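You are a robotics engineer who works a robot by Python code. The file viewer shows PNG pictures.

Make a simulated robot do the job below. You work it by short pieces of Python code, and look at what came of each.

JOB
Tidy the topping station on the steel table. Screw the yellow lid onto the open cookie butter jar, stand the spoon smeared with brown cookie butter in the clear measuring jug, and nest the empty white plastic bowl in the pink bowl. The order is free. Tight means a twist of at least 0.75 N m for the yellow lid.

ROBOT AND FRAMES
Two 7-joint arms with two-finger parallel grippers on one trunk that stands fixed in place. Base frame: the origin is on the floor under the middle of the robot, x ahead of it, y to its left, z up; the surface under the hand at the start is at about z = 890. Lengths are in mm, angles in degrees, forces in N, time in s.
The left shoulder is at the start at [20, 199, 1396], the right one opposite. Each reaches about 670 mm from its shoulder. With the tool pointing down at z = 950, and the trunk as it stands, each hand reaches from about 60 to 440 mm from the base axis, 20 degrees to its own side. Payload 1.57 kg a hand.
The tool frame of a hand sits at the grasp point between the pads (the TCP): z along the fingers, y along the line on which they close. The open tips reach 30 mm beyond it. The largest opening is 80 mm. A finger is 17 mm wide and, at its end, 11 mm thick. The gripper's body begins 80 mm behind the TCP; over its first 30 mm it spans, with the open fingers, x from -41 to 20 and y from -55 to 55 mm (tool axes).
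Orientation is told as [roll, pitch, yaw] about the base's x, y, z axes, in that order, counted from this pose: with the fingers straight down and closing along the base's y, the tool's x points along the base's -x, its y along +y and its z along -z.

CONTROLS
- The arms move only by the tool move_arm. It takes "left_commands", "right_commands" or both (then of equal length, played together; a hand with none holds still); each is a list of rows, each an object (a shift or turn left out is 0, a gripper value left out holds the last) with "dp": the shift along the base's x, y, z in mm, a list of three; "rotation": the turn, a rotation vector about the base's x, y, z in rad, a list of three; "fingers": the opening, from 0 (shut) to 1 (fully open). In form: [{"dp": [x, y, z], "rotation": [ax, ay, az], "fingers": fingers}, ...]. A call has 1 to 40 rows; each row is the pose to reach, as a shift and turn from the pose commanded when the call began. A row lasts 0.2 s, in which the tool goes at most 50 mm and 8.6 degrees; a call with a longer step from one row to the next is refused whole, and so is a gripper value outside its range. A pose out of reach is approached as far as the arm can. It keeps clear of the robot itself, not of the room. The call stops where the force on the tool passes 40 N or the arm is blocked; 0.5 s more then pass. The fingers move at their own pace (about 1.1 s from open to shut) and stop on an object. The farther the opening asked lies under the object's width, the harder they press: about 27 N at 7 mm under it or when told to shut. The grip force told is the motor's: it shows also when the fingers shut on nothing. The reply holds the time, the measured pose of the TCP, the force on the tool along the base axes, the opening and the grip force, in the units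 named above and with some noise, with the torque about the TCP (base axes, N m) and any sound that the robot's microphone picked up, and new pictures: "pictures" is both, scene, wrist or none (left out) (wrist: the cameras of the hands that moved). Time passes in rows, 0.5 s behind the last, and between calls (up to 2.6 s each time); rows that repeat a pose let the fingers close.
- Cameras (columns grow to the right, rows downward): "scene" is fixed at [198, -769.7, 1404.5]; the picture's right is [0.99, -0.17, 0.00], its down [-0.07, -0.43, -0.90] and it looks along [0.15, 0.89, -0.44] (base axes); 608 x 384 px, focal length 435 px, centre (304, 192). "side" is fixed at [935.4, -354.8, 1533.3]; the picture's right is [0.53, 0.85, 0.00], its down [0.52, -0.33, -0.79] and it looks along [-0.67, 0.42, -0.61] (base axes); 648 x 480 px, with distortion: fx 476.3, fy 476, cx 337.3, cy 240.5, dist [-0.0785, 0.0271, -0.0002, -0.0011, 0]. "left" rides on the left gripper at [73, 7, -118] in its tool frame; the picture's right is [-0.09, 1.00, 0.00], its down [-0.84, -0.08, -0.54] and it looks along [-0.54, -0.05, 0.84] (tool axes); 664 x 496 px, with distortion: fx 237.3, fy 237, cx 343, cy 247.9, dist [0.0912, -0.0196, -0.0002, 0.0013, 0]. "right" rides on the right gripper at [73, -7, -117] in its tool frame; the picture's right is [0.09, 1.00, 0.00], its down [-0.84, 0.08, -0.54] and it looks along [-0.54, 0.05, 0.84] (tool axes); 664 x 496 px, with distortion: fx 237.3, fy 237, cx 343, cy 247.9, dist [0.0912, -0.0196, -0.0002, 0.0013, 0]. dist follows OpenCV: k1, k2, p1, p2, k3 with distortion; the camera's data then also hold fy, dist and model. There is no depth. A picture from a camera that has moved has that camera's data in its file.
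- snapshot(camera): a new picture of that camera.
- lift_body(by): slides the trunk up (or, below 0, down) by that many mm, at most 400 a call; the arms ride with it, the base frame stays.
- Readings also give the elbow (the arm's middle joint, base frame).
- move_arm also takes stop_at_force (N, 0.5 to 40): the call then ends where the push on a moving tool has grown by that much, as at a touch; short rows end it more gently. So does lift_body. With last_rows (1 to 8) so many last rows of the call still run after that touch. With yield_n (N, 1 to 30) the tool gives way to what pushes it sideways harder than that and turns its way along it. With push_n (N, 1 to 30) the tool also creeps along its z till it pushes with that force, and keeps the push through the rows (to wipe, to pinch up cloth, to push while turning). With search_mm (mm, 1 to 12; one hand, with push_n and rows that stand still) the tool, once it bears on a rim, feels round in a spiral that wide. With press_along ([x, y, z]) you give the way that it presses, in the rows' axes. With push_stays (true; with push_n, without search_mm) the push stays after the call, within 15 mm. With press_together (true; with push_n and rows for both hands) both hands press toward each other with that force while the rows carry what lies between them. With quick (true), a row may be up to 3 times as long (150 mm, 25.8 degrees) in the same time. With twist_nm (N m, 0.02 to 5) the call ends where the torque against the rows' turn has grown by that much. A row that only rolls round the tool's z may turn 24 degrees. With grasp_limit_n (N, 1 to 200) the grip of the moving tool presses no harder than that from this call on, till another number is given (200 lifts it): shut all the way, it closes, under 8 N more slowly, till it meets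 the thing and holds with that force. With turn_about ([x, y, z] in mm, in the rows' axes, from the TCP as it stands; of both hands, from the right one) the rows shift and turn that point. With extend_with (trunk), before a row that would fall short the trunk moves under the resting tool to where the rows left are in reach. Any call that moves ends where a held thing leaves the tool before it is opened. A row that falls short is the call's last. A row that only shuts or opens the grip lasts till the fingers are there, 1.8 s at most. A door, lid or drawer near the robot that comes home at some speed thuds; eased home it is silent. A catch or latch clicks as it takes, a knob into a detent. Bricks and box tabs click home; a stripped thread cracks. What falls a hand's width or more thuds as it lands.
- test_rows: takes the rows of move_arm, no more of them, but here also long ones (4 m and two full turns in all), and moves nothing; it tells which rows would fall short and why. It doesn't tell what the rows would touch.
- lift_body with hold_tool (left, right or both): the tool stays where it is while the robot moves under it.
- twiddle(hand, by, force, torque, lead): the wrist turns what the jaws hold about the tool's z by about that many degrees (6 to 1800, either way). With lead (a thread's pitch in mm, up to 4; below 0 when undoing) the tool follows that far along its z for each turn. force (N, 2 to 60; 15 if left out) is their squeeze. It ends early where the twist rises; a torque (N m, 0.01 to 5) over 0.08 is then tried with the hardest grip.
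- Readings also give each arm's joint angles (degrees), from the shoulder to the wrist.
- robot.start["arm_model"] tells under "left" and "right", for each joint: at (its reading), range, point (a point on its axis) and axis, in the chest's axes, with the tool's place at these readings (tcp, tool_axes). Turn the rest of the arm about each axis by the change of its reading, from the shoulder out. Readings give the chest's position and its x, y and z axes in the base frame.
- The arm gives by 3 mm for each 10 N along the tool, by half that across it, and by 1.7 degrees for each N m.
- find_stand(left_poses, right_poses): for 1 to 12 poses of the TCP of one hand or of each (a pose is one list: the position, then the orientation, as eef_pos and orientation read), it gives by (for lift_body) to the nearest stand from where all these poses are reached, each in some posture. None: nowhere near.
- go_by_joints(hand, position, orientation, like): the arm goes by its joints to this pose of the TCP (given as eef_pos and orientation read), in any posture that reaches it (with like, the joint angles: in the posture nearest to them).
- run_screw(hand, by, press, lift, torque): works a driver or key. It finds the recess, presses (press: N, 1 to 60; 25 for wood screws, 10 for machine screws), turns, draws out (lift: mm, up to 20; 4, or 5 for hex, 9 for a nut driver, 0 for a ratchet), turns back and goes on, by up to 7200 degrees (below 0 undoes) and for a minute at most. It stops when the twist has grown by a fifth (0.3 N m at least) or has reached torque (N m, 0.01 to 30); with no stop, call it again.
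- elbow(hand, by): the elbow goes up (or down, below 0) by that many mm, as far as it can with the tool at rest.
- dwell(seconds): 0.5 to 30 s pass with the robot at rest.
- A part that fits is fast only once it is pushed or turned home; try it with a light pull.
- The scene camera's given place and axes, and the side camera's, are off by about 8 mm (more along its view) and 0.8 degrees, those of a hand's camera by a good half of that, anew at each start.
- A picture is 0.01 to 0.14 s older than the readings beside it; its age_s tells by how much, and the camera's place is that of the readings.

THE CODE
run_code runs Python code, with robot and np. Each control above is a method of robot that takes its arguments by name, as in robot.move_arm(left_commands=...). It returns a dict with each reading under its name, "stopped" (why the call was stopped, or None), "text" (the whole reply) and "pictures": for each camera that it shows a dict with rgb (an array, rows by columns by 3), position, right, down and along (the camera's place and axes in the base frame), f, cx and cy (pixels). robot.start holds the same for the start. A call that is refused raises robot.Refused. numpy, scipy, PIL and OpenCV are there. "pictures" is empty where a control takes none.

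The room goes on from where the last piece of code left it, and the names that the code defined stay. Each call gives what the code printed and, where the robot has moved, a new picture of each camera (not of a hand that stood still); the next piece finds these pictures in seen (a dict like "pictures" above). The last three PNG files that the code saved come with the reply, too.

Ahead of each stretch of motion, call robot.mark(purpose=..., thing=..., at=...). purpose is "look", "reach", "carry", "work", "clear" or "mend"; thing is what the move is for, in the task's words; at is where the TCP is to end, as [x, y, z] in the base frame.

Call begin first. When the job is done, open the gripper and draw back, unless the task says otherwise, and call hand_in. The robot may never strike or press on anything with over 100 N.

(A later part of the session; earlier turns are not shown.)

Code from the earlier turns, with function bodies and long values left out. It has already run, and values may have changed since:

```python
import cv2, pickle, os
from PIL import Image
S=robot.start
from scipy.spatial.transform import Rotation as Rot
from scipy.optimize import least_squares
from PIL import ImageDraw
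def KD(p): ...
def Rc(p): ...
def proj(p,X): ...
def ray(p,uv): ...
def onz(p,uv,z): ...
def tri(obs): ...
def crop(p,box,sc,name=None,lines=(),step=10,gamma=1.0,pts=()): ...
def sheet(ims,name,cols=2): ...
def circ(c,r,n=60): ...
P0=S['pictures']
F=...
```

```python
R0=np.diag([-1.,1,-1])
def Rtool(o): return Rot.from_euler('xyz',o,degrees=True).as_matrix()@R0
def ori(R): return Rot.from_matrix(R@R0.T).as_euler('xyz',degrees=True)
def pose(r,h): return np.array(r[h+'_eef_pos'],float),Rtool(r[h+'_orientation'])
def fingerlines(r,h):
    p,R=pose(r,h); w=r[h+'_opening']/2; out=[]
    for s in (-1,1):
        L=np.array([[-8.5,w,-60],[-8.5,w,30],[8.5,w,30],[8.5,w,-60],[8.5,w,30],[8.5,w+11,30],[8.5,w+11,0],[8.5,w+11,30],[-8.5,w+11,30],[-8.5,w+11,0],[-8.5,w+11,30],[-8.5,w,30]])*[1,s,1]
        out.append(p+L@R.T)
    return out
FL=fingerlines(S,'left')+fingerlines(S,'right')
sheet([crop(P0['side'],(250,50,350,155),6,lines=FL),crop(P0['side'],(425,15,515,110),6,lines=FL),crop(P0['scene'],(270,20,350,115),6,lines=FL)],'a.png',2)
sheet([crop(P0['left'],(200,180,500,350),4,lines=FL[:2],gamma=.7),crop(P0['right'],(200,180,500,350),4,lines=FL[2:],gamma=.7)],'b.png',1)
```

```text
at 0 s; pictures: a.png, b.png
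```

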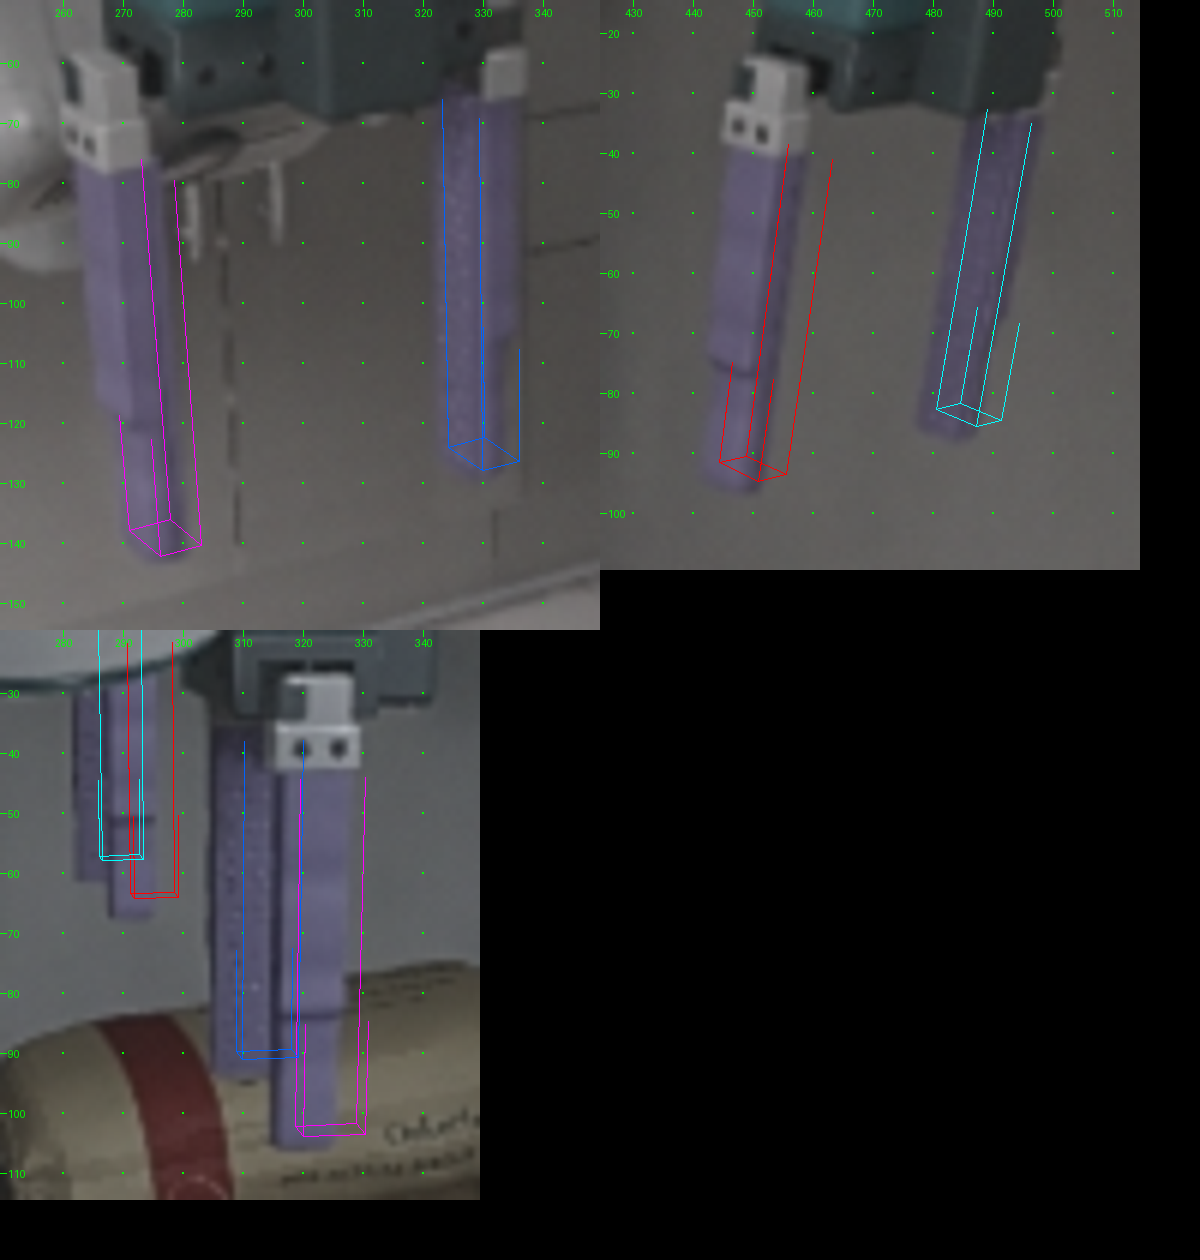

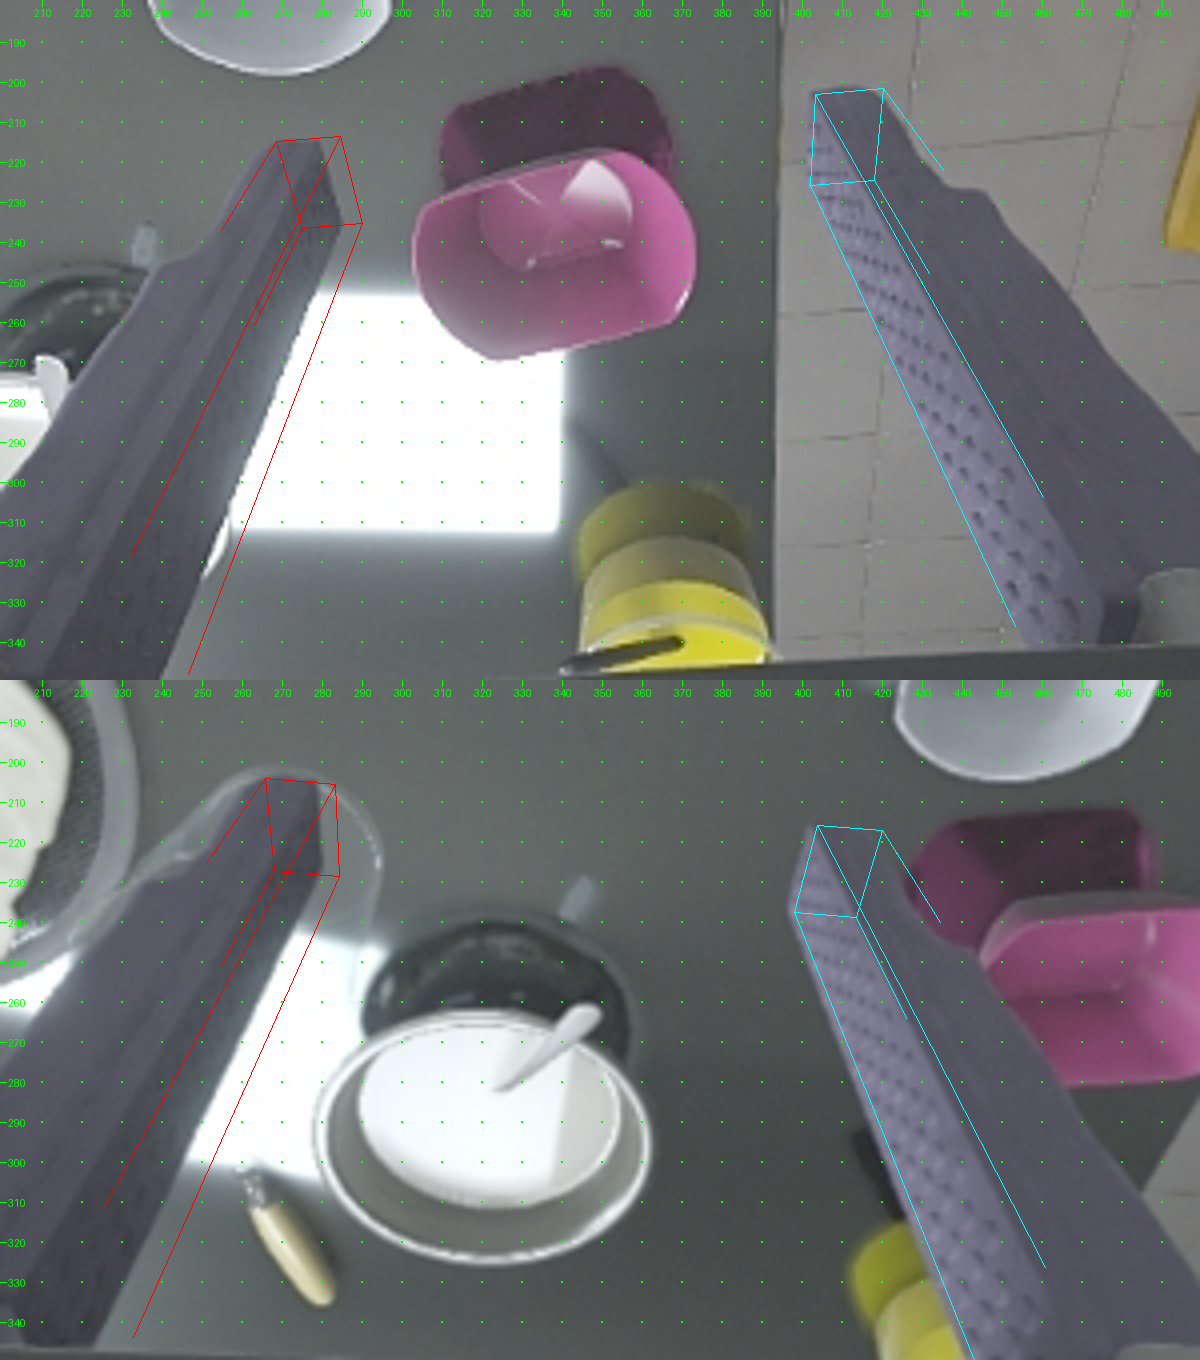

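```python
CAMS=['scene','side','left','right']
COR={c:np.zeros(6) for c in CAMS}
def fix(p,c,cor=None):
    v=(cor or COR)[c]; R=Rc(p); q=dict(p)
    R2=Rot.from_rotvec(np.radians(v[:3])).as_matrix()@R
    q['right'],q['down'],q['along']=R2; q['position']=p['position']+v[3:]@R
    return q
OBS=[]  # name, cam, pic, uv, sigma
for k,o in F.items():
    for c,uv in o.items(): OBS.append((k,c,P0[c],np.array(uv),{'lid':.7,'jar':1.2}.get(k,1.5)))
KN=[] # known pts
def tips(r,h):
    p,R=pose(r,h); w=r[h+'_opening']/2+5.7
    return [p+R@np.array([0,s*w,30]) for s in (-1,1)]
for X,uv in zip(tips(S,'right')+tips(S,'left'),[(275.3,140.5),(328,126.5),(446.3,94.7),(482.3,86)]): KN.append((X,'side',P0['side'],np.array(uv),.8))
for X,uv in zip(tips(S,'right')+tips(S,'left'),[(320,105.8),(309.5,93.8),(291.3,67.5),(285.7,61.3)]): KN.append((X,'scene',P0['scene'],np.array(uv),.7))
for h,uvs in {'left':[(279,214.5),(285,235.5),(402.3,202.3),(401,224)],'right':[(279,205),(280,227.5),(402,216),(397,237)]}.items():
    p,R=pose(S,h)
    for t,uv in zip([(8.2,-41.4,30),(-8.2,-41.4,30),(8.2,41.4,30),(-8.2,41.4,30)],uvs): KN.append((p+R@np.array(t),h,P0[h],np.array(uv),1.2))
def BA():
    global COR,PT
    names=sorted({o[0] for o in OBS})
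    X0=np.array([tri([(fix(p,c),uv) for n,c,p,uv,s in OBS if n==k])[0] for k in names])
    def res(x):
        cor={c:x[6*i:6*i+6] for i,c in enumerate(CAMS)}; X=dict(zip(names,x[24:].reshape(-1,3))); cache={}
        def g(p,c):
            if id(p) not in cache: cache[id(p)]=fix(p,c,cor)
            return cache[id(p)]
        r=[(proj(g(p,c),X[n])[0]-uv)/s for n,c,p,uv,s in OBS]+[(proj(g(p,c),Y)[0]-uv)/s for Y,c,p,uv,s in KN]
        for c in CAMS:
            k=1 if c in('scene','side') else .55
            r.append(cor[c]/(k*np.array([.5,.5,.5,5,5,8])))
        return np.concatenate(r)
    s=least_squares(res,np.r_[np.concatenate([COR[c] for c in CAMS]),X0.ravel()],loss='soft_l1')
    COR={c:s.x[6*i:6*i+6] for i,c in enumerate(CAMS)}; PT=dict(zip(names,s.x[24:].reshape(-1,3)))
    print('rms',np.sqrt(np.mean(s.fun**2)))
    for c in CAMS: print(c,COR[c])
    for k in names: print(k,PT[k])
    return s
s=BA()
C0={c:fix(P0[c],c) for c in CAMS}
lid=PT['lid'];jar=PT['jar'];ZT=890
L=[circ(lid,37.5),circ([lid[0],lid[1],ZT],37.5),circ(jar,32),circ([jar[0],jar[1],ZT+10],37),circ([jar[0],jar[1],ZT+80],37)]
sheet([crop(C0['scene'],(240,140,320,265),6,lines=L),crop(C0['side'],(300,165,460,290),5,lines=L),crop(C0['left'],(145,55,365,160),4,lines=L),crop(C0['right'],(360,65,640,165),3,lines=L)],'a.png',2)
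```

```text
rms 0.45026076321579306
scene [-0.42 -0.45 -0.04  1.39  1.36 -6.19]
side [-0.44 -0.1  -0.18  1.47  4.6  -5.9 ]
left [ 0.13 -0.12 -0.37  1.79 -0.15  1.15]
right [ 0.04 -0.17  0.19  1.49  0.35 -0.61]
corner [200.62 397.66 883.62]
jar [ 288.27  284.77 1004.75]
jugbot [ 530.22 -181.84  890.66]
lid [287.56  38.21 908.31]
p1 [503.6  205.52 949.81]
p2 [609.65 226.89 949.05]
p3 [589.93 328.37 951.17]
p4 [483.21 304.96 952.02]
sp_end [ 253.85 -305.11  891.27]
sp_neck [ 349.39 -236.35  895.59]
sp_tip [ 394.37 -201.3   902.26]
w1 [315.45 107.94 956.79]
w2 [402.68 107.32 955.95]
w3 [404.32 210.59 956.15]
w4 [315.76 210.68 956.45]
at 0 s; pictures: a.png
```

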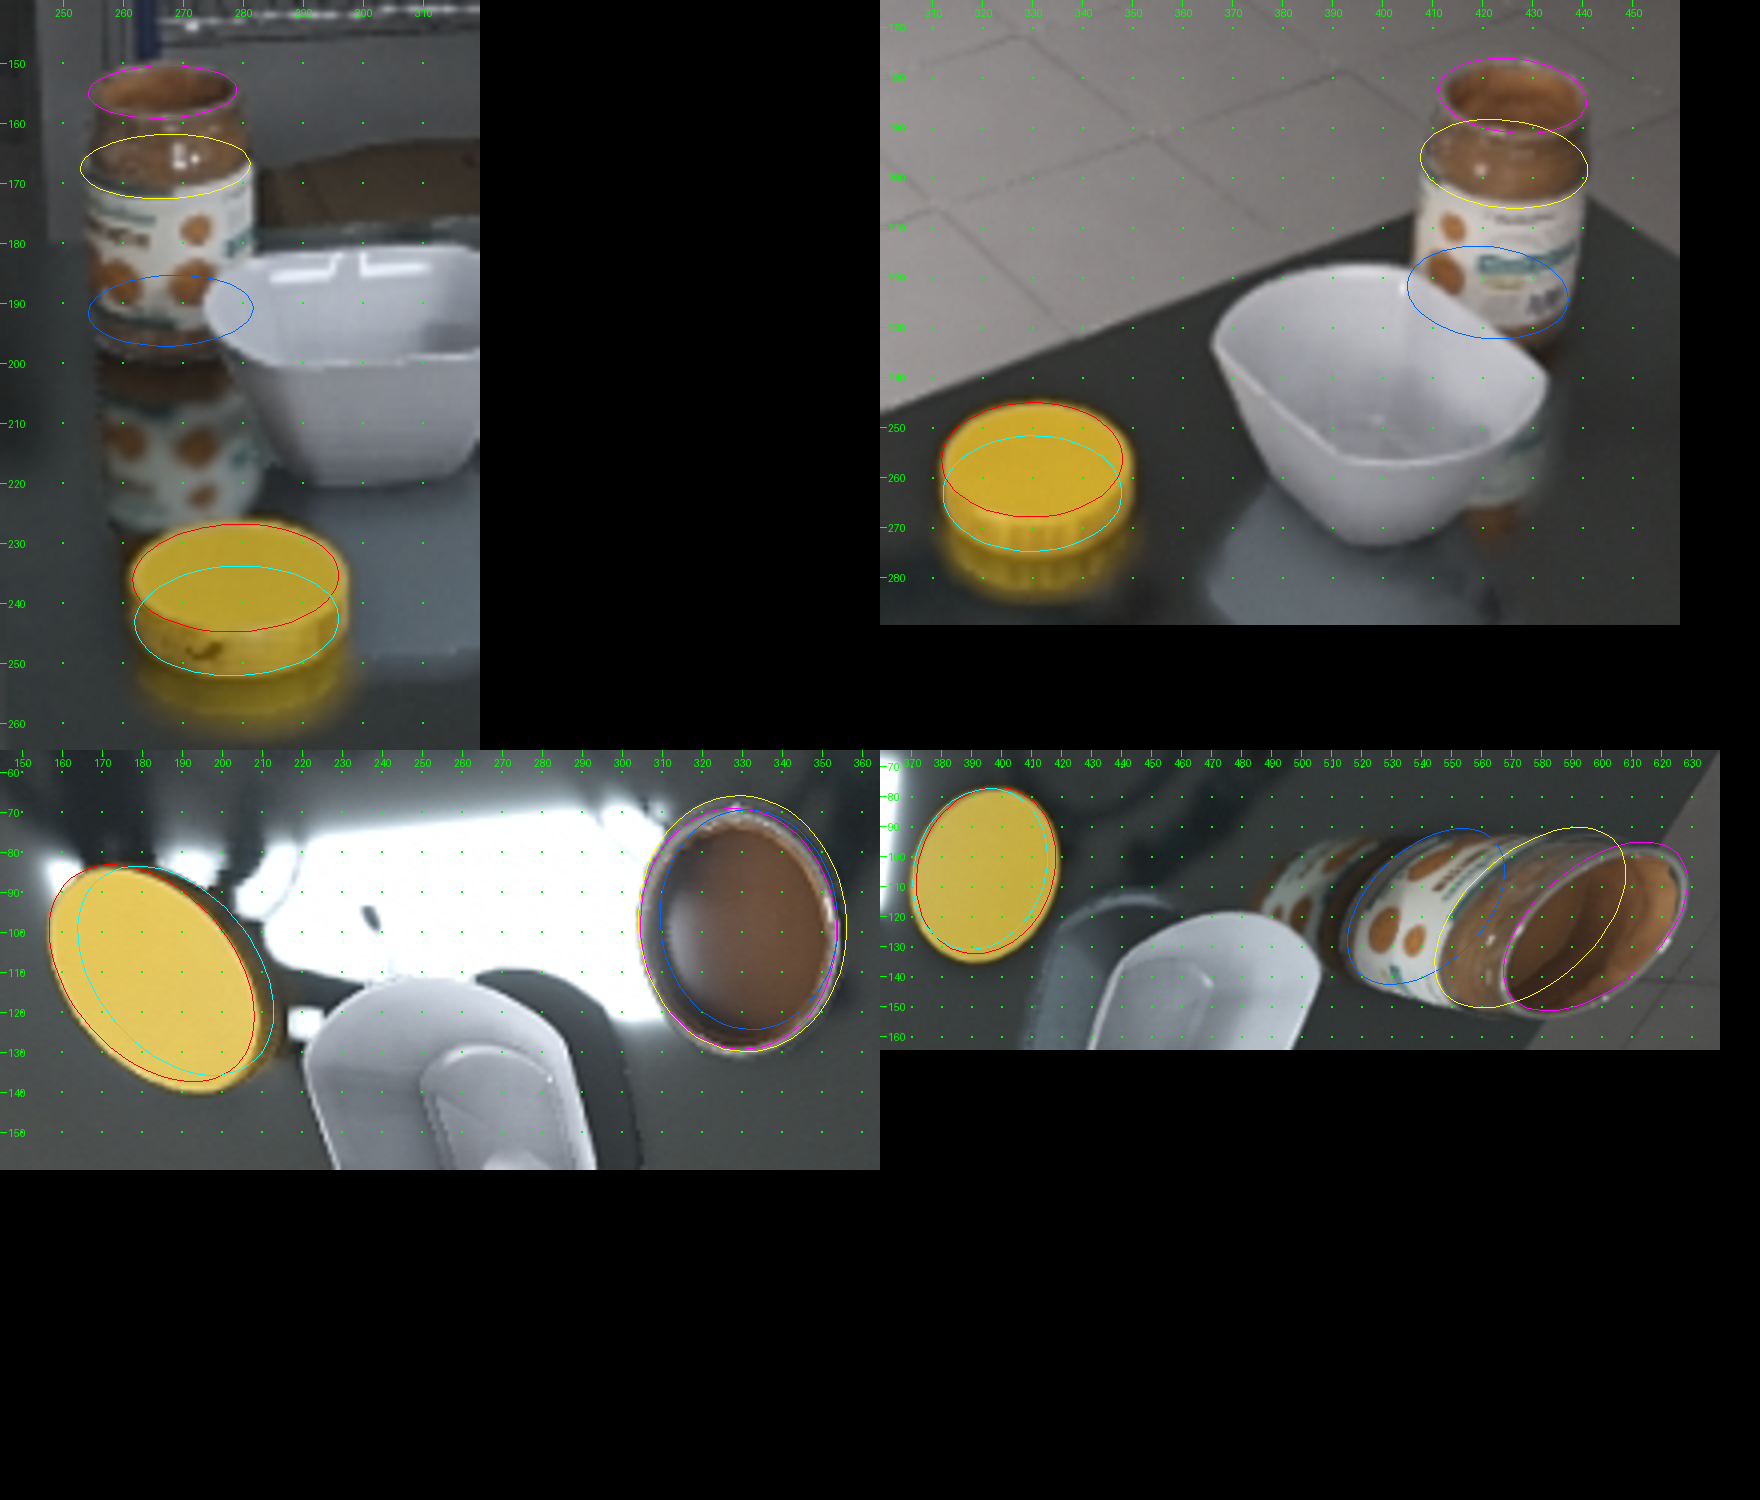

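```python
from scipy.ndimage import map_coordinates, gaussian_filter
def edgepts(p,curve,chan,rng=4,sign=-1,minstr=4,ridge=False):
    # curve closed, normal outward; sign=-1: chan falls outward
    uv=proj(p,curve); c=uv.mean(0); t=np.gradient(uv,axis=0); n=np.c_[t[:,1],-t[:,0]]; n/=np.linalg.norm(n,axis=1)[:,None]
    n*=np.sign(((uv-c)*n).sum(1))[:,None]
    s=np.arange(-rng,rng+.01,.1); out=[];idx=[]
    ch=gaussian_filter(chan.astype(float),.5)
    for i in range(len(uv)-1):
        q=uv[i]+s[:,None]*n[i]
        if q.min()<1 or q[:,0].max()>ch.shape[1]-2 or q[:,1].max()>ch.shape[0]-2: continue
        v=map_coordinates(ch,[q[:,1],q[:,0]],order=3)
        g=(v-np.median(v)) if ridge else sign*np.gradient(v,s); k=g.argmax()
        if g[k]>minstr and 0<k<len(s)-1: out.append(q[k]);idx.append(i)
    return np.array(out),np.array(idx)
def yel(p):
    a=(p['rgb']/255.)**2.2*255; return (a[...,0]+a[...,1])/2-a[...,2]
def fitc(p,uv,z):
    X=onz(p,uv,z)[:,:2]
    s=least_squares(lambda v:np.linalg.norm(X-v[:2],axis=1)-v[2],np.r_[X.mean(0),35],loss='soft_l1',f_scale=.4)
    return s.x,np.std(s.fun)
E={}
for c in ('left','right'):
    e,i=edgepts(C0[c],circ(lid+[1,0,0],38),yel(P0[c])); E['lid',c]=e; print(c,fitc(C0[c],e,908))
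for c in ('scene','side'):
    e,i=edgepts(C0[c],circ(lid+[1,0,0],38),yel(P0[c]),rng=2.5)
    cv=proj(C0[c],lid)[0]; e=e[e[:,1]<cv[1]+1]; E['lid',c]=e; print(c,fitc(C0[c],e,908))
    e,i=edgepts(C0[c],circ([lid[0]+1,lid[1],890],38),yel(P0[c]),rng=2.5,minstr=2)
    cv=proj(C0[c],[lid[0],lid[1],890])[0]; e=e[e[:,1]>cv[1]+1]; E['lidb',c]=e; print(c,fitc(C0[c],e,890))
for c in ('left','right'):
    e,i=edgepts(C0[c],circ(jar+[1,0,0],31),P0[c]['rgb'][...,2],rng=3,ridge=True,minstr=8); E['jar',c]=e; print(c,fitc(C0[c],e,1005))
def pts_(c): return np.vstack([e for (k,cc),e in E.items() if cc==c])
sheet([crop(C0['scene'],(240,140,320,265),6,pts=pts_('scene')),crop(C0['side'],(300,165,460,290),5,pts=pts_('side')),crop(C0['left'],(145,55,365,160),4,pts=pts_('left')),crop(C0['right'],(360,65,640,165),3,pts=pts_('right'))],'a.png',2)
```

```text
left (array([289.97,  37.85,  38.43]), np.float64(0.34189131958154817))
right (array([289.86,  38.04,  39.19]), np.float64(0.5138235339470357))
scene (array([288.35,  39.6 ,  38.79]), np.float64(0.448827283074241))
scene (array([289.11,  37.64,  38.38]), np.float64(0.4119496975037942))
side (array([290.07,  39.09,  38.37]), np.float64(0.2218794718573317))
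side (array([290.41,  38.59,  38.67]), np.float64(0.27990214980912587))
left (array([289.63, 284.03,  31.8 ]), np.float64(0.6521733754185631))
right (array([290.93, 285.52,  31.85]), np.float64(0.19247012545161962))
at 0 s; pictures: a.png
```

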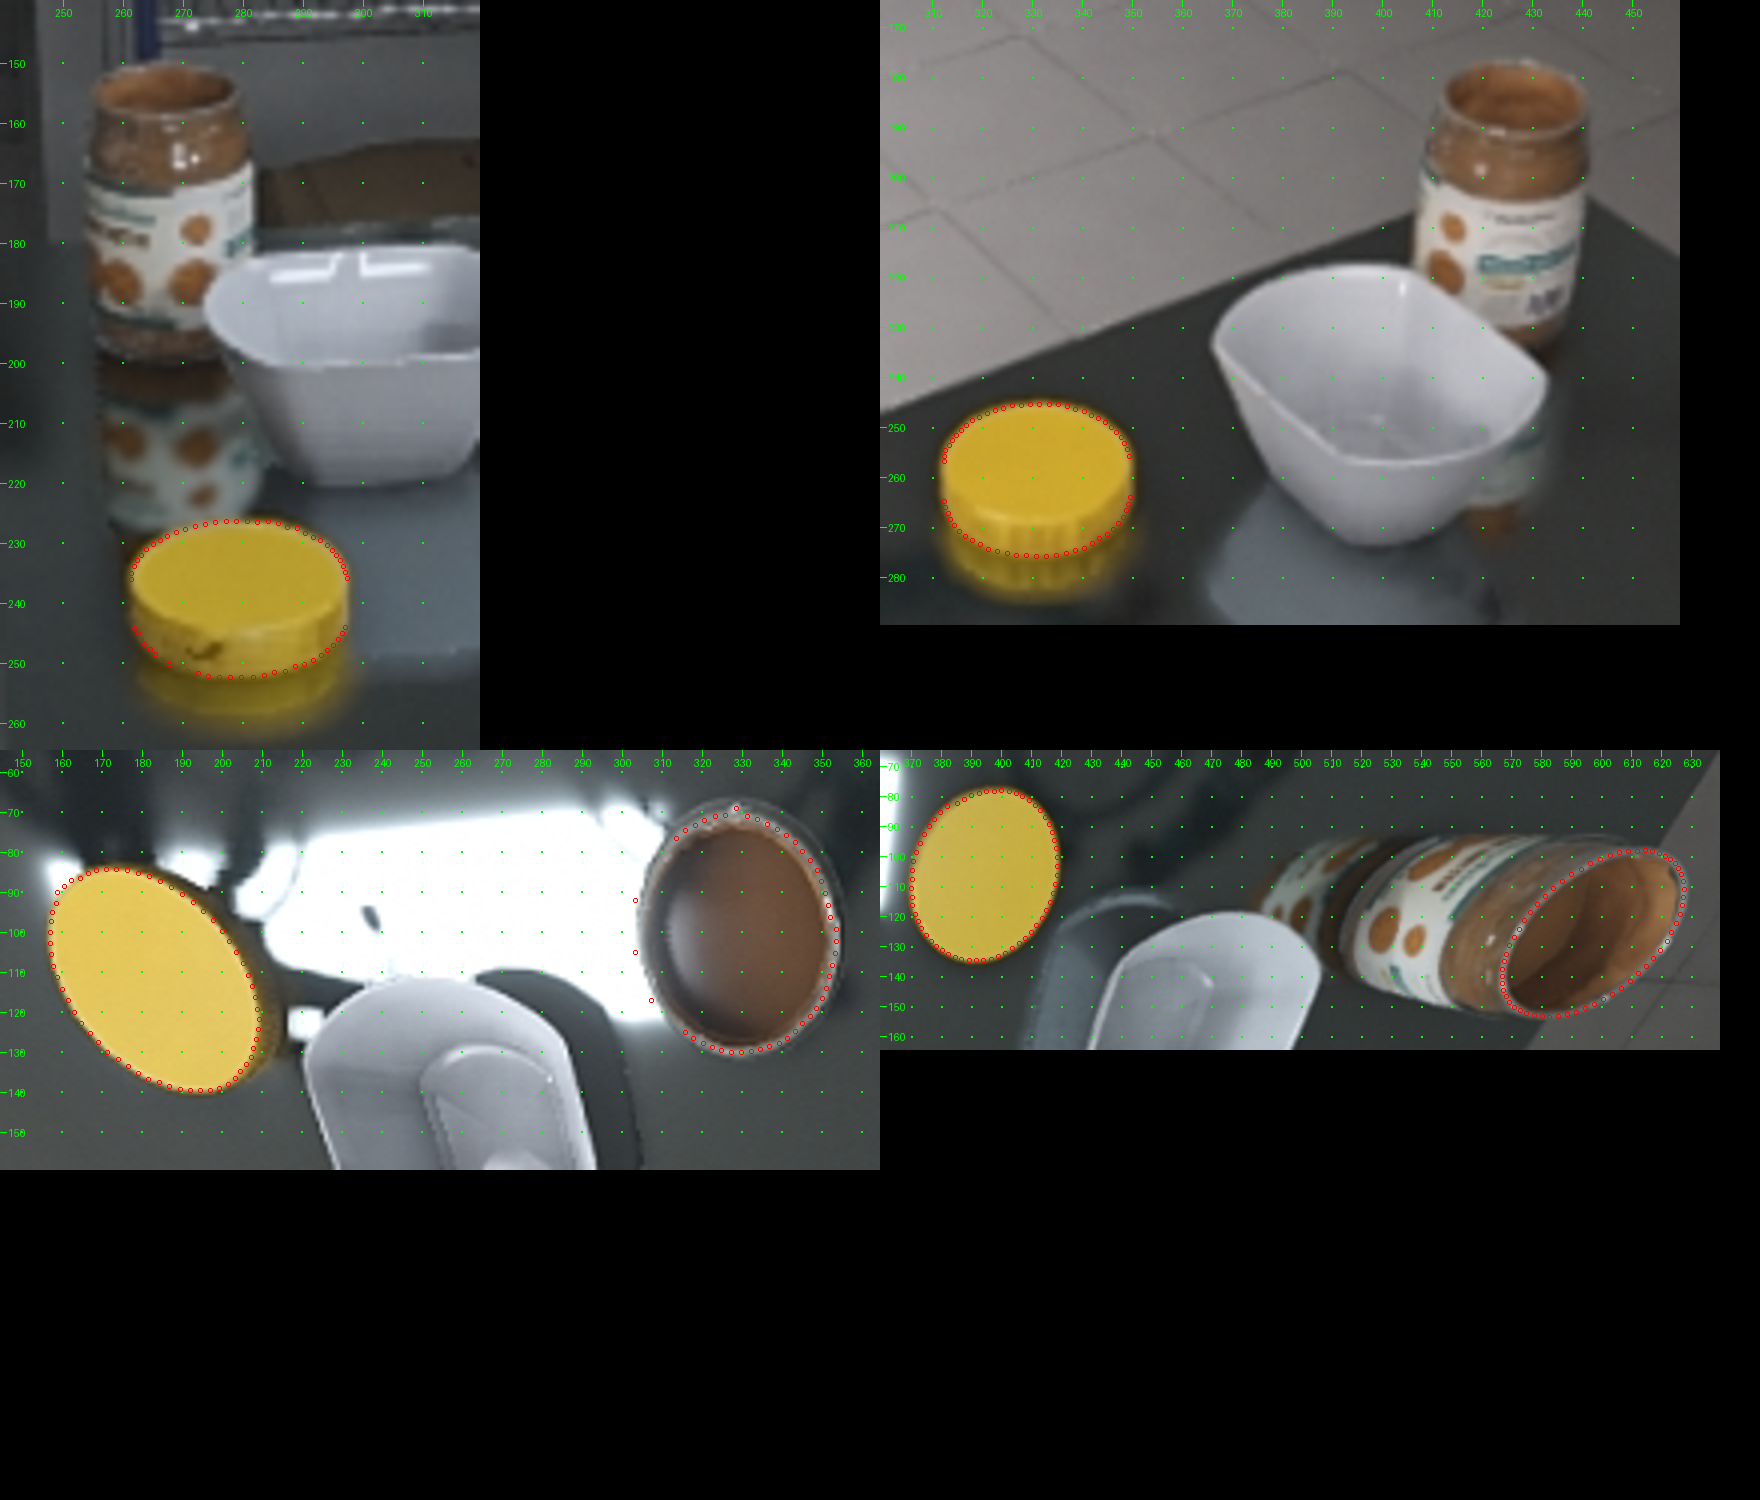

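```python
# replace ellipse centres by true projected circle centres
for k,z in (('lid',908),('jar',1005)):
    for c in CAMS:
        if (k,c) in E:
            v,_=fitc(C0[c],E[k,c],z)
            if (k=='lid' and c in('scene','side')): v=(v+fitc(C0[c],E['lidb',c],890)[0])/2
            uv=proj(C0[c],[v[0],v[1],z])[0]
            OBS=[o for o in OBS if not(o[0]==k and o[1]==c)]+[(k,c,P0[c],uv,.4)]
OBS=[o for o in OBS if o[0]!='corner']
s=BA(); C0={c:fix(P0[c],c) for c in CAMS}
rimS=[(244,337),(247,349),(255,359),(268,365),(283,366.5),(300,364),(315,356),(326,343),(329,330),(325,318),(317,310),(305,304)]
rimC=[(405,236),(421,240),(440,243),(403,216),(412,211),(425,209.5),(440,211)]
for z in (1000,1010,1015,1020,1030): print(z,fitc(C0['side'],rimS,z),fitc(C0['scene'],rimC,z))
print(fitc(C0['side'],[(262,403),(267,413),(278,420),(290,422),(303,419),(314,412),(322,400),(272,377),(285,370),(298,368.5)],891))
print(fitc(C0['scene'],[(395.5,289),(400,300),(410,307),(420,310.5),(432,311.5),(444,309),(451,303),(405,279),(418,277),(432,280)],891))
def bowl(c,yaw,hw,hl,hc,z):
    # two flats (half width hw, half length hc), arcs to half length hl
    sag=hl-hc; R=(hw*hw+sag*sag)/(2*sag); a=np.arcsin(min(1,hw/R)); t=np.linspace(-a,a,16)
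    A=np.c_[hl-R+R*np.cos(t),R*np.sin(t)]; B=np.c_[np.linspace(hc,-hc,12)[1:-1],np.full(10,hw)]
    Q=np.vstack([A,B,-A,-B,A[:1]]); y=np.radians(yaw)
    Q=Q@np.array([[np.cos(y),np.sin(y)],[-np.sin(y),np.cos(y)]])+c[:2]
    return np.c_[Q,np.full(len(Q),z)]
wc=np.mean([PT['w%d'%i] for i in (1,2,3,4)],0); pc=np.mean([PT['p%d'%i] for i in (1,2,3,4)],0)
print(wc,pc)
print('w bottom',onz(C0['left'],[(249.5,137),(259,167),(289,166),(283,135),(265,128),(274,173.5)],893))
print('w rim ends',onz(C0['left'],[(250,111),(269,198.5)],956))
print('p bottom',onz(C0['left'],[(319,231),(330,247),(357,241),(358,232),(348,219.5)],893))
L=[bowl(wc,0,52,65,44,956),bowl(wc,0,29,37,25,891),bowl(pc,101.5,54.5,70,51,950.5),bowl(pc,101.5,31,40,29,891),circ([530,-182,891],43),circ([530,-182,1015],50)]
sheet([crop(C0['scene'],(260,150,490,320),4,lines=L),crop(C0['side'],(235,205,555,430),3,lines=L),crop(C0['left'],(205,100,385,280),4,lines=L),crop(C0['right'],(400,105,540,290),4,lines=L)],'a.png',2)
```

```text
rms 0.44585279061247524
scene [-0.46 -0.51  0.08  1.05  1.6  -4.82]
side [-0.48 -0.08 -0.2   1.73  5.1  -5.75]
left [ 0.11 -0.09 -0.36  1.88 -0.05  1.12]
right [ 0.03 -0.23  0.32  1.37  0.33 -0.79]
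jar [ 289.72  284.05 1006.16]
jugbot [ 530.37 -181.9   891.38]
lid [289.72  38.01 908.49]
p1 [503.34 205.51 950.02]
p2 [609.61 226.59 949.42]
p3 [589.5  328.49 951.38]
p4 [482.87 305.11 952.13]
sp_end [ 254.53 -305.2   892.19]
sp_neck [ 349.63 -236.38  896.29]
sp_tip [ 394.58 -201.34  902.91]
w1 [315.28 107.85 957.03]
w2 [402.55 107.28 956.2 ]
w3 [403.98 210.57 956.35]
w4 [315.32 210.65 956.48]
1000 (array([ 500.13, -167.29,   62.99]), np.float64(0.5033734072951737)) (array([ 561.27, -123.22,   63.14]), np.float64(3.64180524505339))
1010 (array([ 508.44, -170.86,   61.81]), np.float64(0.49376732151259767)) (array([ 552.3 , -139.3 ,   61.57]), np.float64(3.55147935951309))
1015 (array([ 512.6 , -172.64,   61.22]), np.float64(0.48896592268353434)) (array([ 547.82, -147.34,   60.79]), np.float64(3.5063138025158342))
1020 (array([ 516.75, -174.43,   60.63]), np.float64(0.48416564775093945)) (array([ 543.33, -155.38,   60.01]), np.float64(3.4611470472965524))
1030 (array([ 525.06, -178.  ,   59.45]), np.float64(0.4745685311623184)) (array([ 534.37, -171.46,   58.45]), np.float64(3.37080771416497))
(array([ 529.2 , -181.25,   48.7 ]), np.float64(0.6622351578699673))
(array([ 528.86, -180.28,   49.75]), np.float64(0.536439695691203))
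[359.28 159.09 956.52] [546.33 266.43 950.74]
w bottom [[332.78 127.51 893.  ]
 [385.48 128.52 893.  ]
 [388.49 187.11 893.  ]
 [334.34 188.79 893.  ]
 [320.85 159.6  893.  ]
 [400.09 154.18 893.  ]]
w rim ends [[291.77 162.42 956.  ]
 [427.73 152.36 956.  ]]
p bottom [[538.08 223.36 893.  ]
 [584.56 243.21 893.  ]
 [574.07 309.62 893.  ]
 [549.74 313.51 893.  ]
 [515.27 293.   893.  ]]
at 0 s; pictures: a.png
```

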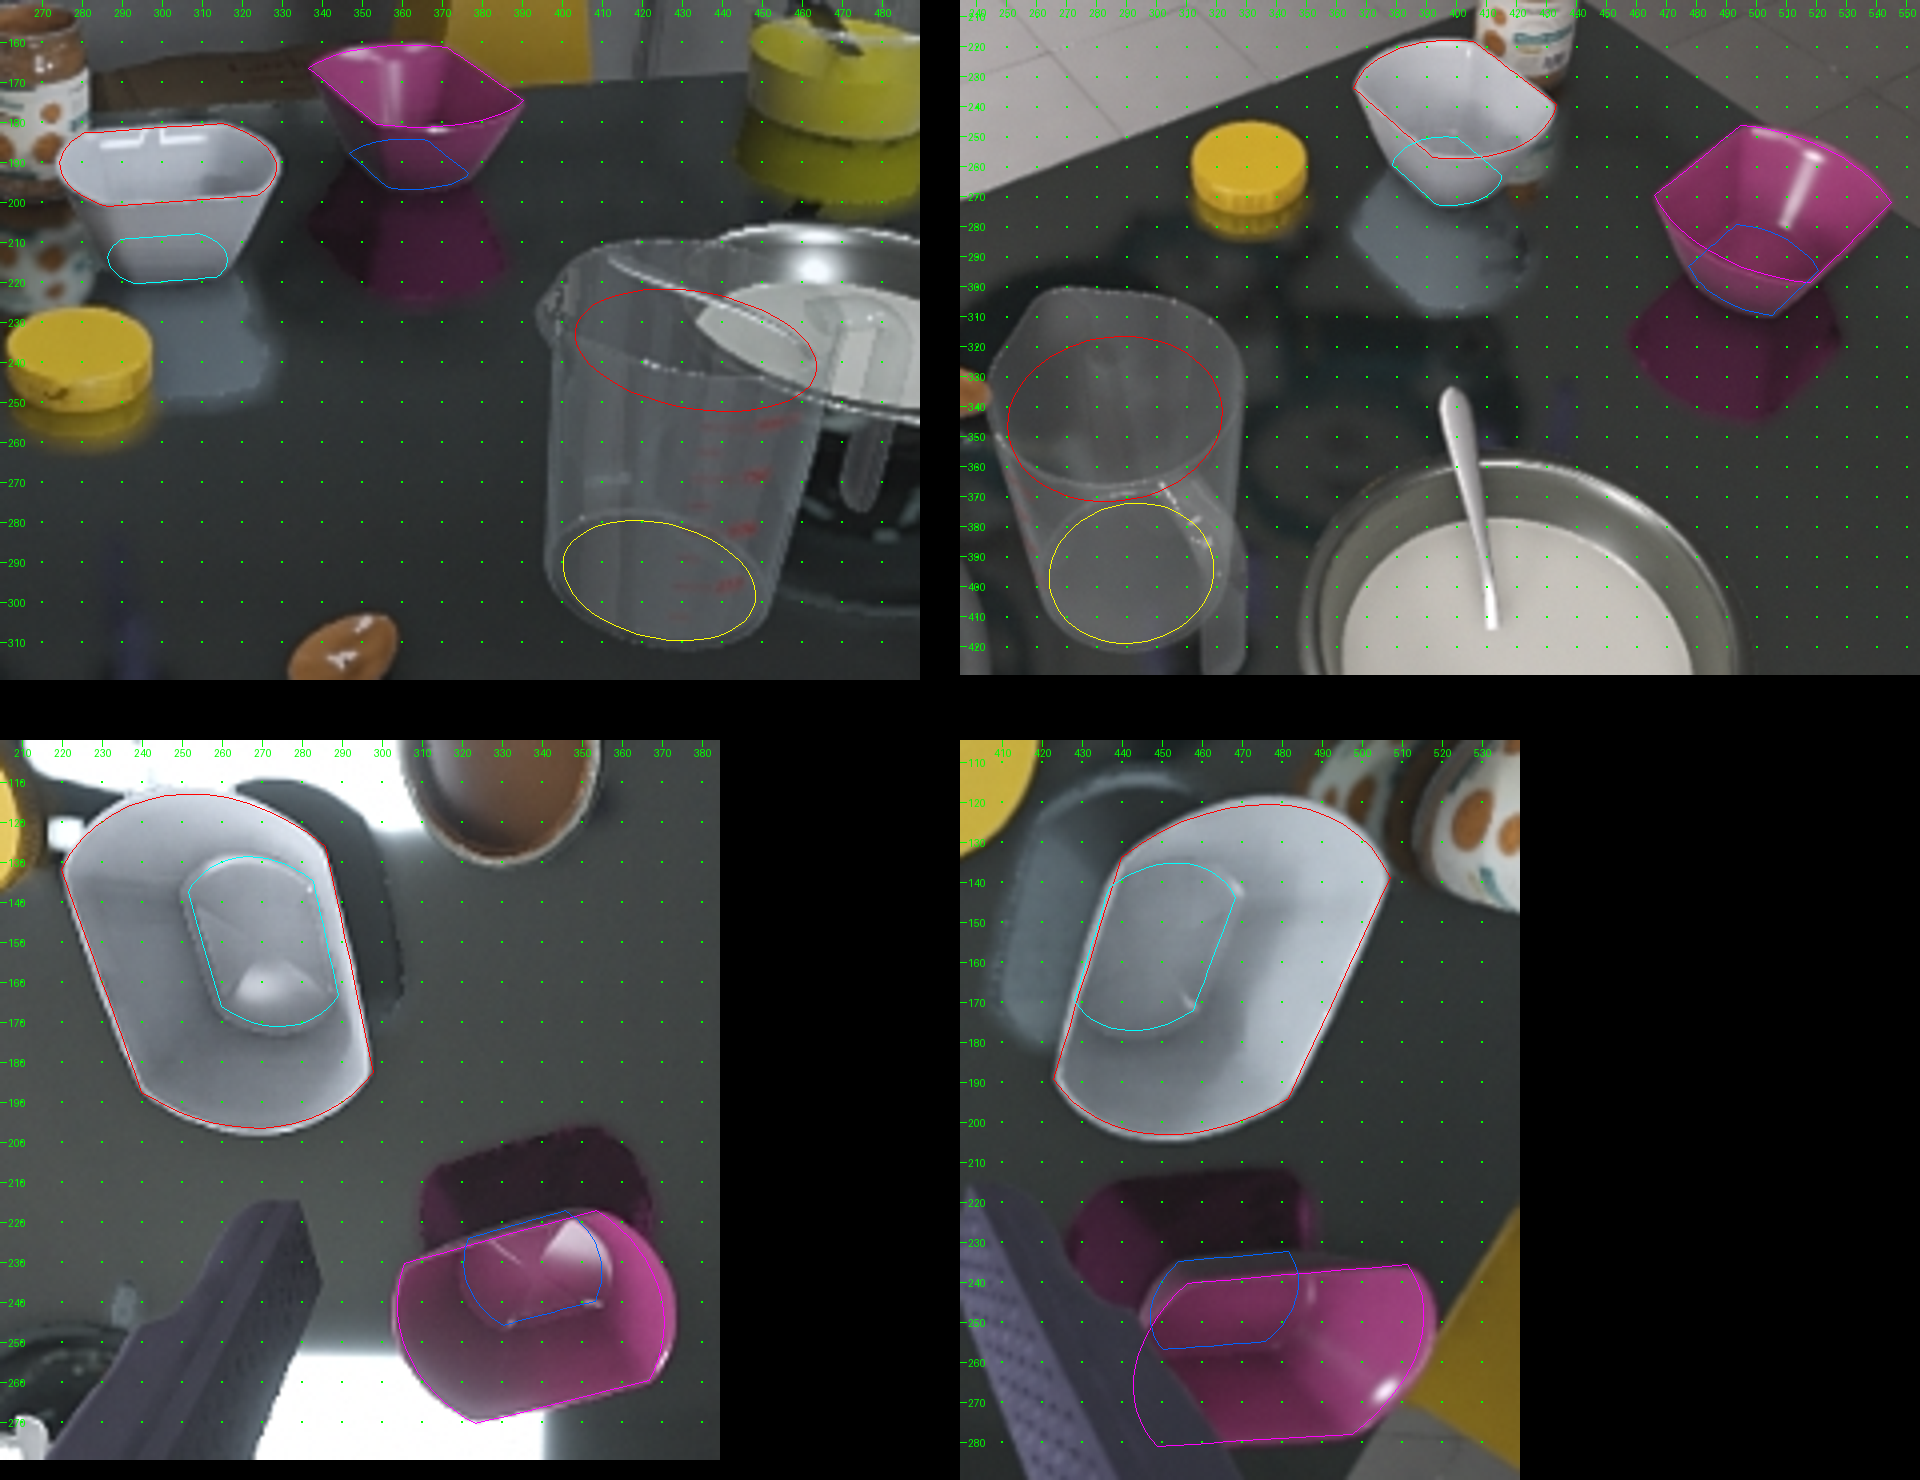

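```python
AM=S['arm_model']
def fk(h,q,cz):
    m=AM[h]; R=np.eye(3);t=np.zeros(3);pts=[]
    for i in range(7):
        P=np.array(m['point'][i]);a=np.array(m['axis'][i]);a=a/np.linalg.norm(a)
        Ri=Rot.from_rotvec(a*np.radians(q[i]-m['at'][i])).as_matrix()
        pts.append(R@P+t+[0,0,cz])
        t=R@(P-Ri@P)+t; R=R@Ri
    return R@np.array(m['tcp'])+t+[0,0,cz],R@np.array(m['tool_axes']).T,pts
def ik(h,p,R,cz,q0):
    rg=np.array(AM[h]['range']);q0=np.clip(q0,rg[:,0]+.01,rg[:,1]-.01)
    def f(q):
        a,B,_=fk(h,q,cz); return np.r_[a-p,200*Rot.from_matrix(B@R.T).as_rotvec(),.01*(q-q0)]
    s=least_squares(f,q0,bounds=(rg[:,0],rg[:,1])); return s.x,np.linalg.norm(s.fun[:6])
def unit(v): v=np.array(v,float); return v/np.linalg.norm(v)
def Rzx(z,x):
    z=unit(z);x=np.array(x,float);x=unit(x-z*(x@z)); return np.c_[x,np.cross(z,x),z]
def rz(a): return Rot.from_euler('z',a,degrees=True).as_matrix()
def rax(ax,a): return Rot.from_rotvec(unit(ax)*np.radians(a)).as_matrix()
def hd(a): return np.array([np.cos(np.radians(a)),np.sin(np.radians(a)),0])
sd=lambda a:np.sin(np.radians(a)); cd=lambda a:np.cos(np.radians(a))
Z=np.array([0,0,1.])
# bowl
Rb=Rzx([0,sd(19),-cd(19)],[-1,0,0]); rimpt=np.array([359.3,107.7,956.5]); pb=rimpt+Rb[:,2]*(13-30)
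Rb2=rz(-78.3)@Rb; pb2=np.r_[pc[:2],wc[2]+5]+rz(-78.3)@(pb-wc)
# spoon
u=unit((PT['sp_tip']-PT['sp_end'])*[1,1,0]); print(u,np.degrees(np.arctan2(u[1],u[0])),np.linalg.norm(PT['sp_tip']-PT['sp_end']))
al=30
Rs=Rzx(u*sd(al)-Z*cd(al),-u); ps=np.r_[PT['sp_end'][:2],895]+u*30-Rs[:,2]*30
Rs2=Rzx(hd(20)*cd(50)-Z*sd(50),Z); ps2=np.array([530,-181,1025])+hd(20)*35-Rs2[:,2]*30
Rj=Rzx(hd(75)*cd(12)-Z*sd(12),Z); pj=np.array([290,284,940])-Rj[:,2]*10
pl=np.array([290,38,922.]); pl2=np.array([290,284,1040.])
PZ=lambda p,R:[float(v) for v in np.r_[p,ori(R)]]
print(robot.find_stand(left_poses=[PZ(pb,Rb),PZ(pb2,Rb2),PZ(pl,R0),PZ(pl2,R0)],right_poses=[PZ(ps,Rs),PZ(ps2,Rs2),PZ(ps2+[0,0,160],Rs2),PZ(pj,Rj)]))
for cz in (1220,1260):
    q=np.array(S['left_joint angles'])
    for n,p,R in (('b',pb,Rb),('b2',pb2,Rb2),('l',pl,R0),('l2',pl2,R0)):
        q,e=ik('left',p,R,cz,q); print(cz,n,q.round(),round(e,1),fk('left',q,cz)[2][3])
    q=np.array(S['right_joint angles'])
    for n,p,R in (('s',ps,Rs),('s2up',ps2+[0,0,160],Rs2),('s2',ps2,Rs2),('j',pj,Rj)):
        if n=='s2up': q[6]=90
        q,e=ik('right',p,R,cz,q); print(cz,n,q.round(),round(e,1),fk('right',q,cz)[2][3])
# spoon profile: intersect rays with the spoon's vertical plane
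nrm=np.cross(u,Z)
def onplane(p,uv,X0,n):
    d=ray(p,uv); t=((X0-p['position'])@n)/(d@n); return p['position']+d*t[:,None]
for c,uvs in (('scene',[(285,365.5),(292,360),(300,352),(310,342.5),(320,333),(328,327),(336,323.5)]),('side',[(163,316.5),(170,317.5),(180,319.5),(190,322),(200,325),(208,328),(216,333)]),('left',[(0,129.5),(10,138),(20,145.5),(30,152),(40,157),(52,162)])):
    X=onplane(C0[c],uvs,PT['sp_end'],nrm); print(c,np.c_[(X-PT['sp_end'])@u,X[:,2]].round(1).tolist())
```

```text
[0.8 0.6 0. ] 36.56111865467603 174.68288846258855
{'stopped': None, 'text': 'by: None', 'by': None, 'pictures': {}}
1220 b [  72.   13.  -76.   83.   63. -115.   64.] 0.0 [ 249.23  226.01 1151.92]
1220 b2 [ 76.  38. -76.  69.  65. -77. -47.] 0.0 [ 218.92  327.51 1177.49]
1220 l [  52.   16.  -67.  103.   56. -107.   75.] 0.0 [ 213.38  240.87 1083.04]
1220 l2 [  56.   66.  -42.  117.   86. -111.   45.] 0.0 [ 123.98  411.09 1174.38]
1220 s [ -12.  106.  -34.  126. -111.   14. -172.] 0.1 [  51.97 -432.75 1267.09]
1220 s2up [-66. 147.  83.  62. -82.  64.  11.] 3.5 [ 217.64 -307.3  1304.34]
1220 s2 [-66. 147.  45.  78. -78.  26.  23.] 8.9 [ 220.11 -313.62 1288.72]
1220 j [-66. 147.  49. 132. -38. -14. -47.] 259.9 [ 220.19 -312.51 1290.31]
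1260 b [  67.   12.  -78.   79.   58. -109.   63.] 0.0 [ 242.95  223.25 1172.73]
1260 b2 [ 72.  37. -78.  66.  64. -71. -47.] 0.0 [ 218.27  322.11 1201.46]
1260 l [  46.   15.  -68.   99.   49. -102.   71.] 0.0 [ 198.55  238.64 1103.61]
1260 l2 [  50.   67.  -44.  118.   80. -103.   43.] 0.0 [ 114.79  412.88 1203.93]
1260 s [ -28.   96.  -20.  120. -119.   17. -172.] 0.1 [  49.17 -437.79 1262.48]
1260 s2up [-62. 147.  66.  67. -74.  53.  12.] 0.0 [ 214.35 -308.99 1349.63]
1260 s2 [-66. 147.  37.  83. -88.  17.  35.] 24.9 [ 219.73 -315.84 1326.03]
1260 j [-66. 147.  46. 132. -42. -14. -44.] 282.3 [ 220.13 -313.41 1329.01]
scene [[0.7, 892.2], [15.5, 892.0], [32.9, 895.3], [55.5, 898.5], [79.0, 901.9], [98.7, 901.2], [119.4, 894.9]]
side [[-0.6, 891.0], [16.3, 894.9], [39.5, 898.6], [61.8, 900.8], [83.3, 901.5], [100.0, 900.4], [115.3, 893.5]]
left [[47.6, 899.1], [64.3, 902.9], [79.5, 904.9], [93.4, 905.2], [105.2, 902.5], [118.0, 897.2]]
at 0 s; pictures: scene, side
```

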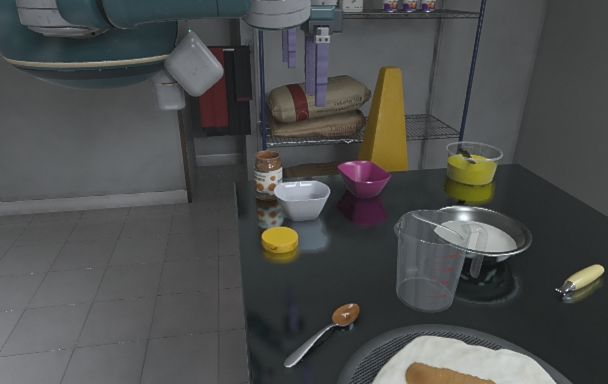

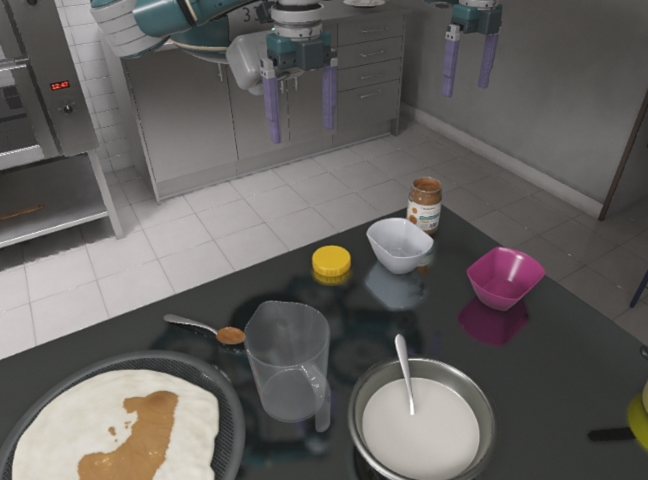

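```python
for n,p,R in (('b',pb,Rb),('b2',pb2,Rb2),('l',pl,R0),('l2',pl2,R0)): print(n,robot.find_stand(left_poses=[PZ(p,R)])['text'])
for n,p,R in (('s',ps,Rs),('s2up',ps2+[0,0,160],Rs2),('s2',ps2,Rs2),('j',pj,Rj)): print(n,robot.find_stand(right_poses=[PZ(p,R)])['text'])
def ikel(h,p,R,cz,sw):
    sg=1 if h=='left' else -1
    sh=np.array([20,sg*198.9,cz]); w=p-210*R[:,2]; a=unit(w-sh); dn=unit(-Z+a*a[2]); out=np.cross(a,dn)*sg
    if out@(np.cross(Z,a)*sg)<0: out=-out
    e=dn*cd(sw)+out*sd(sw); n=np.cross(a,e)
    best=None
    for q0 in ([50,40,-60,90,sg*70,-sg*80,0],[20,60,-30,100,sg*90,-sg*40,0],[60,0,-80,60,sg*70,-sg*40,0],[0,60,0,100,sg*40,-sg*60,0]):
        def f(q):
            t,B,P=fk(h,q,cz); return np.r_[t-p,200*Rot.from_matrix(B@R.T).as_rotvec(),(P[3]-sh)@n,min(0,(P[3]-sh)@e)]
        s=least_squares(f,np.array(q0,float))
        if best is None or s.cost<best.cost-1e-3: best=s
        if best.cost<1e-3: break
    q=(best.x+180)%360-180
    return q.round(),round(np.sqrt(2*best.cost),1),fk(h,q,cz)[2][3].round(),round(np.linalg.norm(w-sh))
cz=1240
RsB=Rzx(u*sd(al)-Z*cd(al),u)
for n,p,R in (('sA',ps,Rs),('sB',ps,RsB),('s2up',ps2+[0,0,160],Rs2),('s2',ps2,Rs2),('j',pj,Rj)):
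    for sw in (30,60,90): print(n,sw,*ikel('right',p,R,cz,sw))
for n,p,R in (('b',pb,Rb),('b2',pb2,Rb2),('l',pl,R0),('l2',pl2,R0)):
    for sw in (50,70,90): print(n,sw,*ikel('left',p,R,cz,sw))
```

```text
b by: 0.0
b2 by: -200.0
l by: -100.0
l2 by: 0.0
s by: 0.0
s2up by: 0.0
s2 by: -200.0
j by: -300.0
sA 30 [ -15.   21.   31.  123. -128.   96.  136.] 0.0 [ -16. -297. 1023.] 266
sA 60 [ -29.   43.   23.  123. -117.   73.  151.] 0.0 [ -39. -371. 1082.] 266
sA 90 [ -45.   67.   20.  123. -110.   48.  163.] 0.0 [ -22. -423. 1163.] 266
sB 30 [ -15.   21.   31.  123. -128.   96.  -44.] 0.0 [ -16. -297. 1023.] 266
sB 60 [ -29.   43.   23.  123. -117.   73.  -29.] 0.0 [ -39. -371. 1082.] 266
sB 90 [ -45.   67.   20.  123. -110.   48.  -17.] 0.0 [ -22. -423. 1163.] 266
s2up 30 [  81.   18.  -26.   63. -137.   95.   -0.] 0.0 [ 252. -262. 1226.] 419
s2up 60 [  92.   29.  -56.   63. -112.   82.    9.] 0.0 [ 239. -297. 1261.] 419
s2up 90 [109.  34. -91.  63. -88.  66.  12.] 0.0 [ 223. -309. 1308.] 419
s2 30 [  53.   19.  -23.   74. -144.   78.   -2.] 0.0 [ 218. -269. 1123.] 400
s2 60 [  65.   33.  -53.   74. -124.   65.   11.] 0.0 [ 219. -311. 1165.] 400
s2 90 [  85.   39.  -90.   74. -106.   48.   21.] 0.0 [ 223. -327. 1224.] 400
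j 30 [ 30. -15. -72.  55. -78.   9. -79.] 0.0 [ 139. -115. 1048.] 432
j 60 [  43.  -13.  -96.   56. -107.   -7.  -25.] 0.0 [ 174. -119. 1073.] 432
j 90 [  57.  -17. -119.   55.  -78.  -22.  -27.] 0.0 [ 198. -107. 1107.] 432
b 50 [  57.    7.  -59.   81.   40. -123.   54.] 0.0 [ 229.  207. 1122.] 384
b 70 [  69.   12.  -76.   81.   60. -113.   63.] 0.0 [ 246.  224. 1160.] 384
b 90 [  82.   13.  -95.   81.   76. -100.   69.] 0.0 [ 256.  228. 1204.] 384
b2 50 [ 57.  29. -42.  68.  41. -88. -58.] 0.0 [ 213.  301. 1139.] 411
b2 70 [ 67.  36. -64.  68.  57. -79. -50.] 0.0 [ 216.  320. 1170.] 411
b2 90 [ 80.  38. -89.  68.  71. -69. -45.] 0.0 [ 221.  327. 1206.] 411
l 50 [  46.   14.  -64.  101.   49. -107.   71.] 0.0 [ 200.  235. 1084.] 332
l 70 [ 61.  19. -82. 101.  63. -94.  80.] 0.0 [ 227.  251. 1130.] 332
l 90 [  77.   19. -100.  101.   75.  -79.   85.] 0.0 [ 248.  250. 1182.] 332
l2 50 [  36.   51.  -16.  118.   71. -126.   39.] 0.0 [ 131.  381. 1128.] 283
l2 70 [  50.   66.  -39.  118.   82. -109.   44.] 0.0 [ 120.  410. 1183.] 283
l2 90 [ 94.  73. -92. 118.  92. -91.  45.] 0.0 [ 114.  420. 1246.] 283
at 0 s; pictures: scene, side
```

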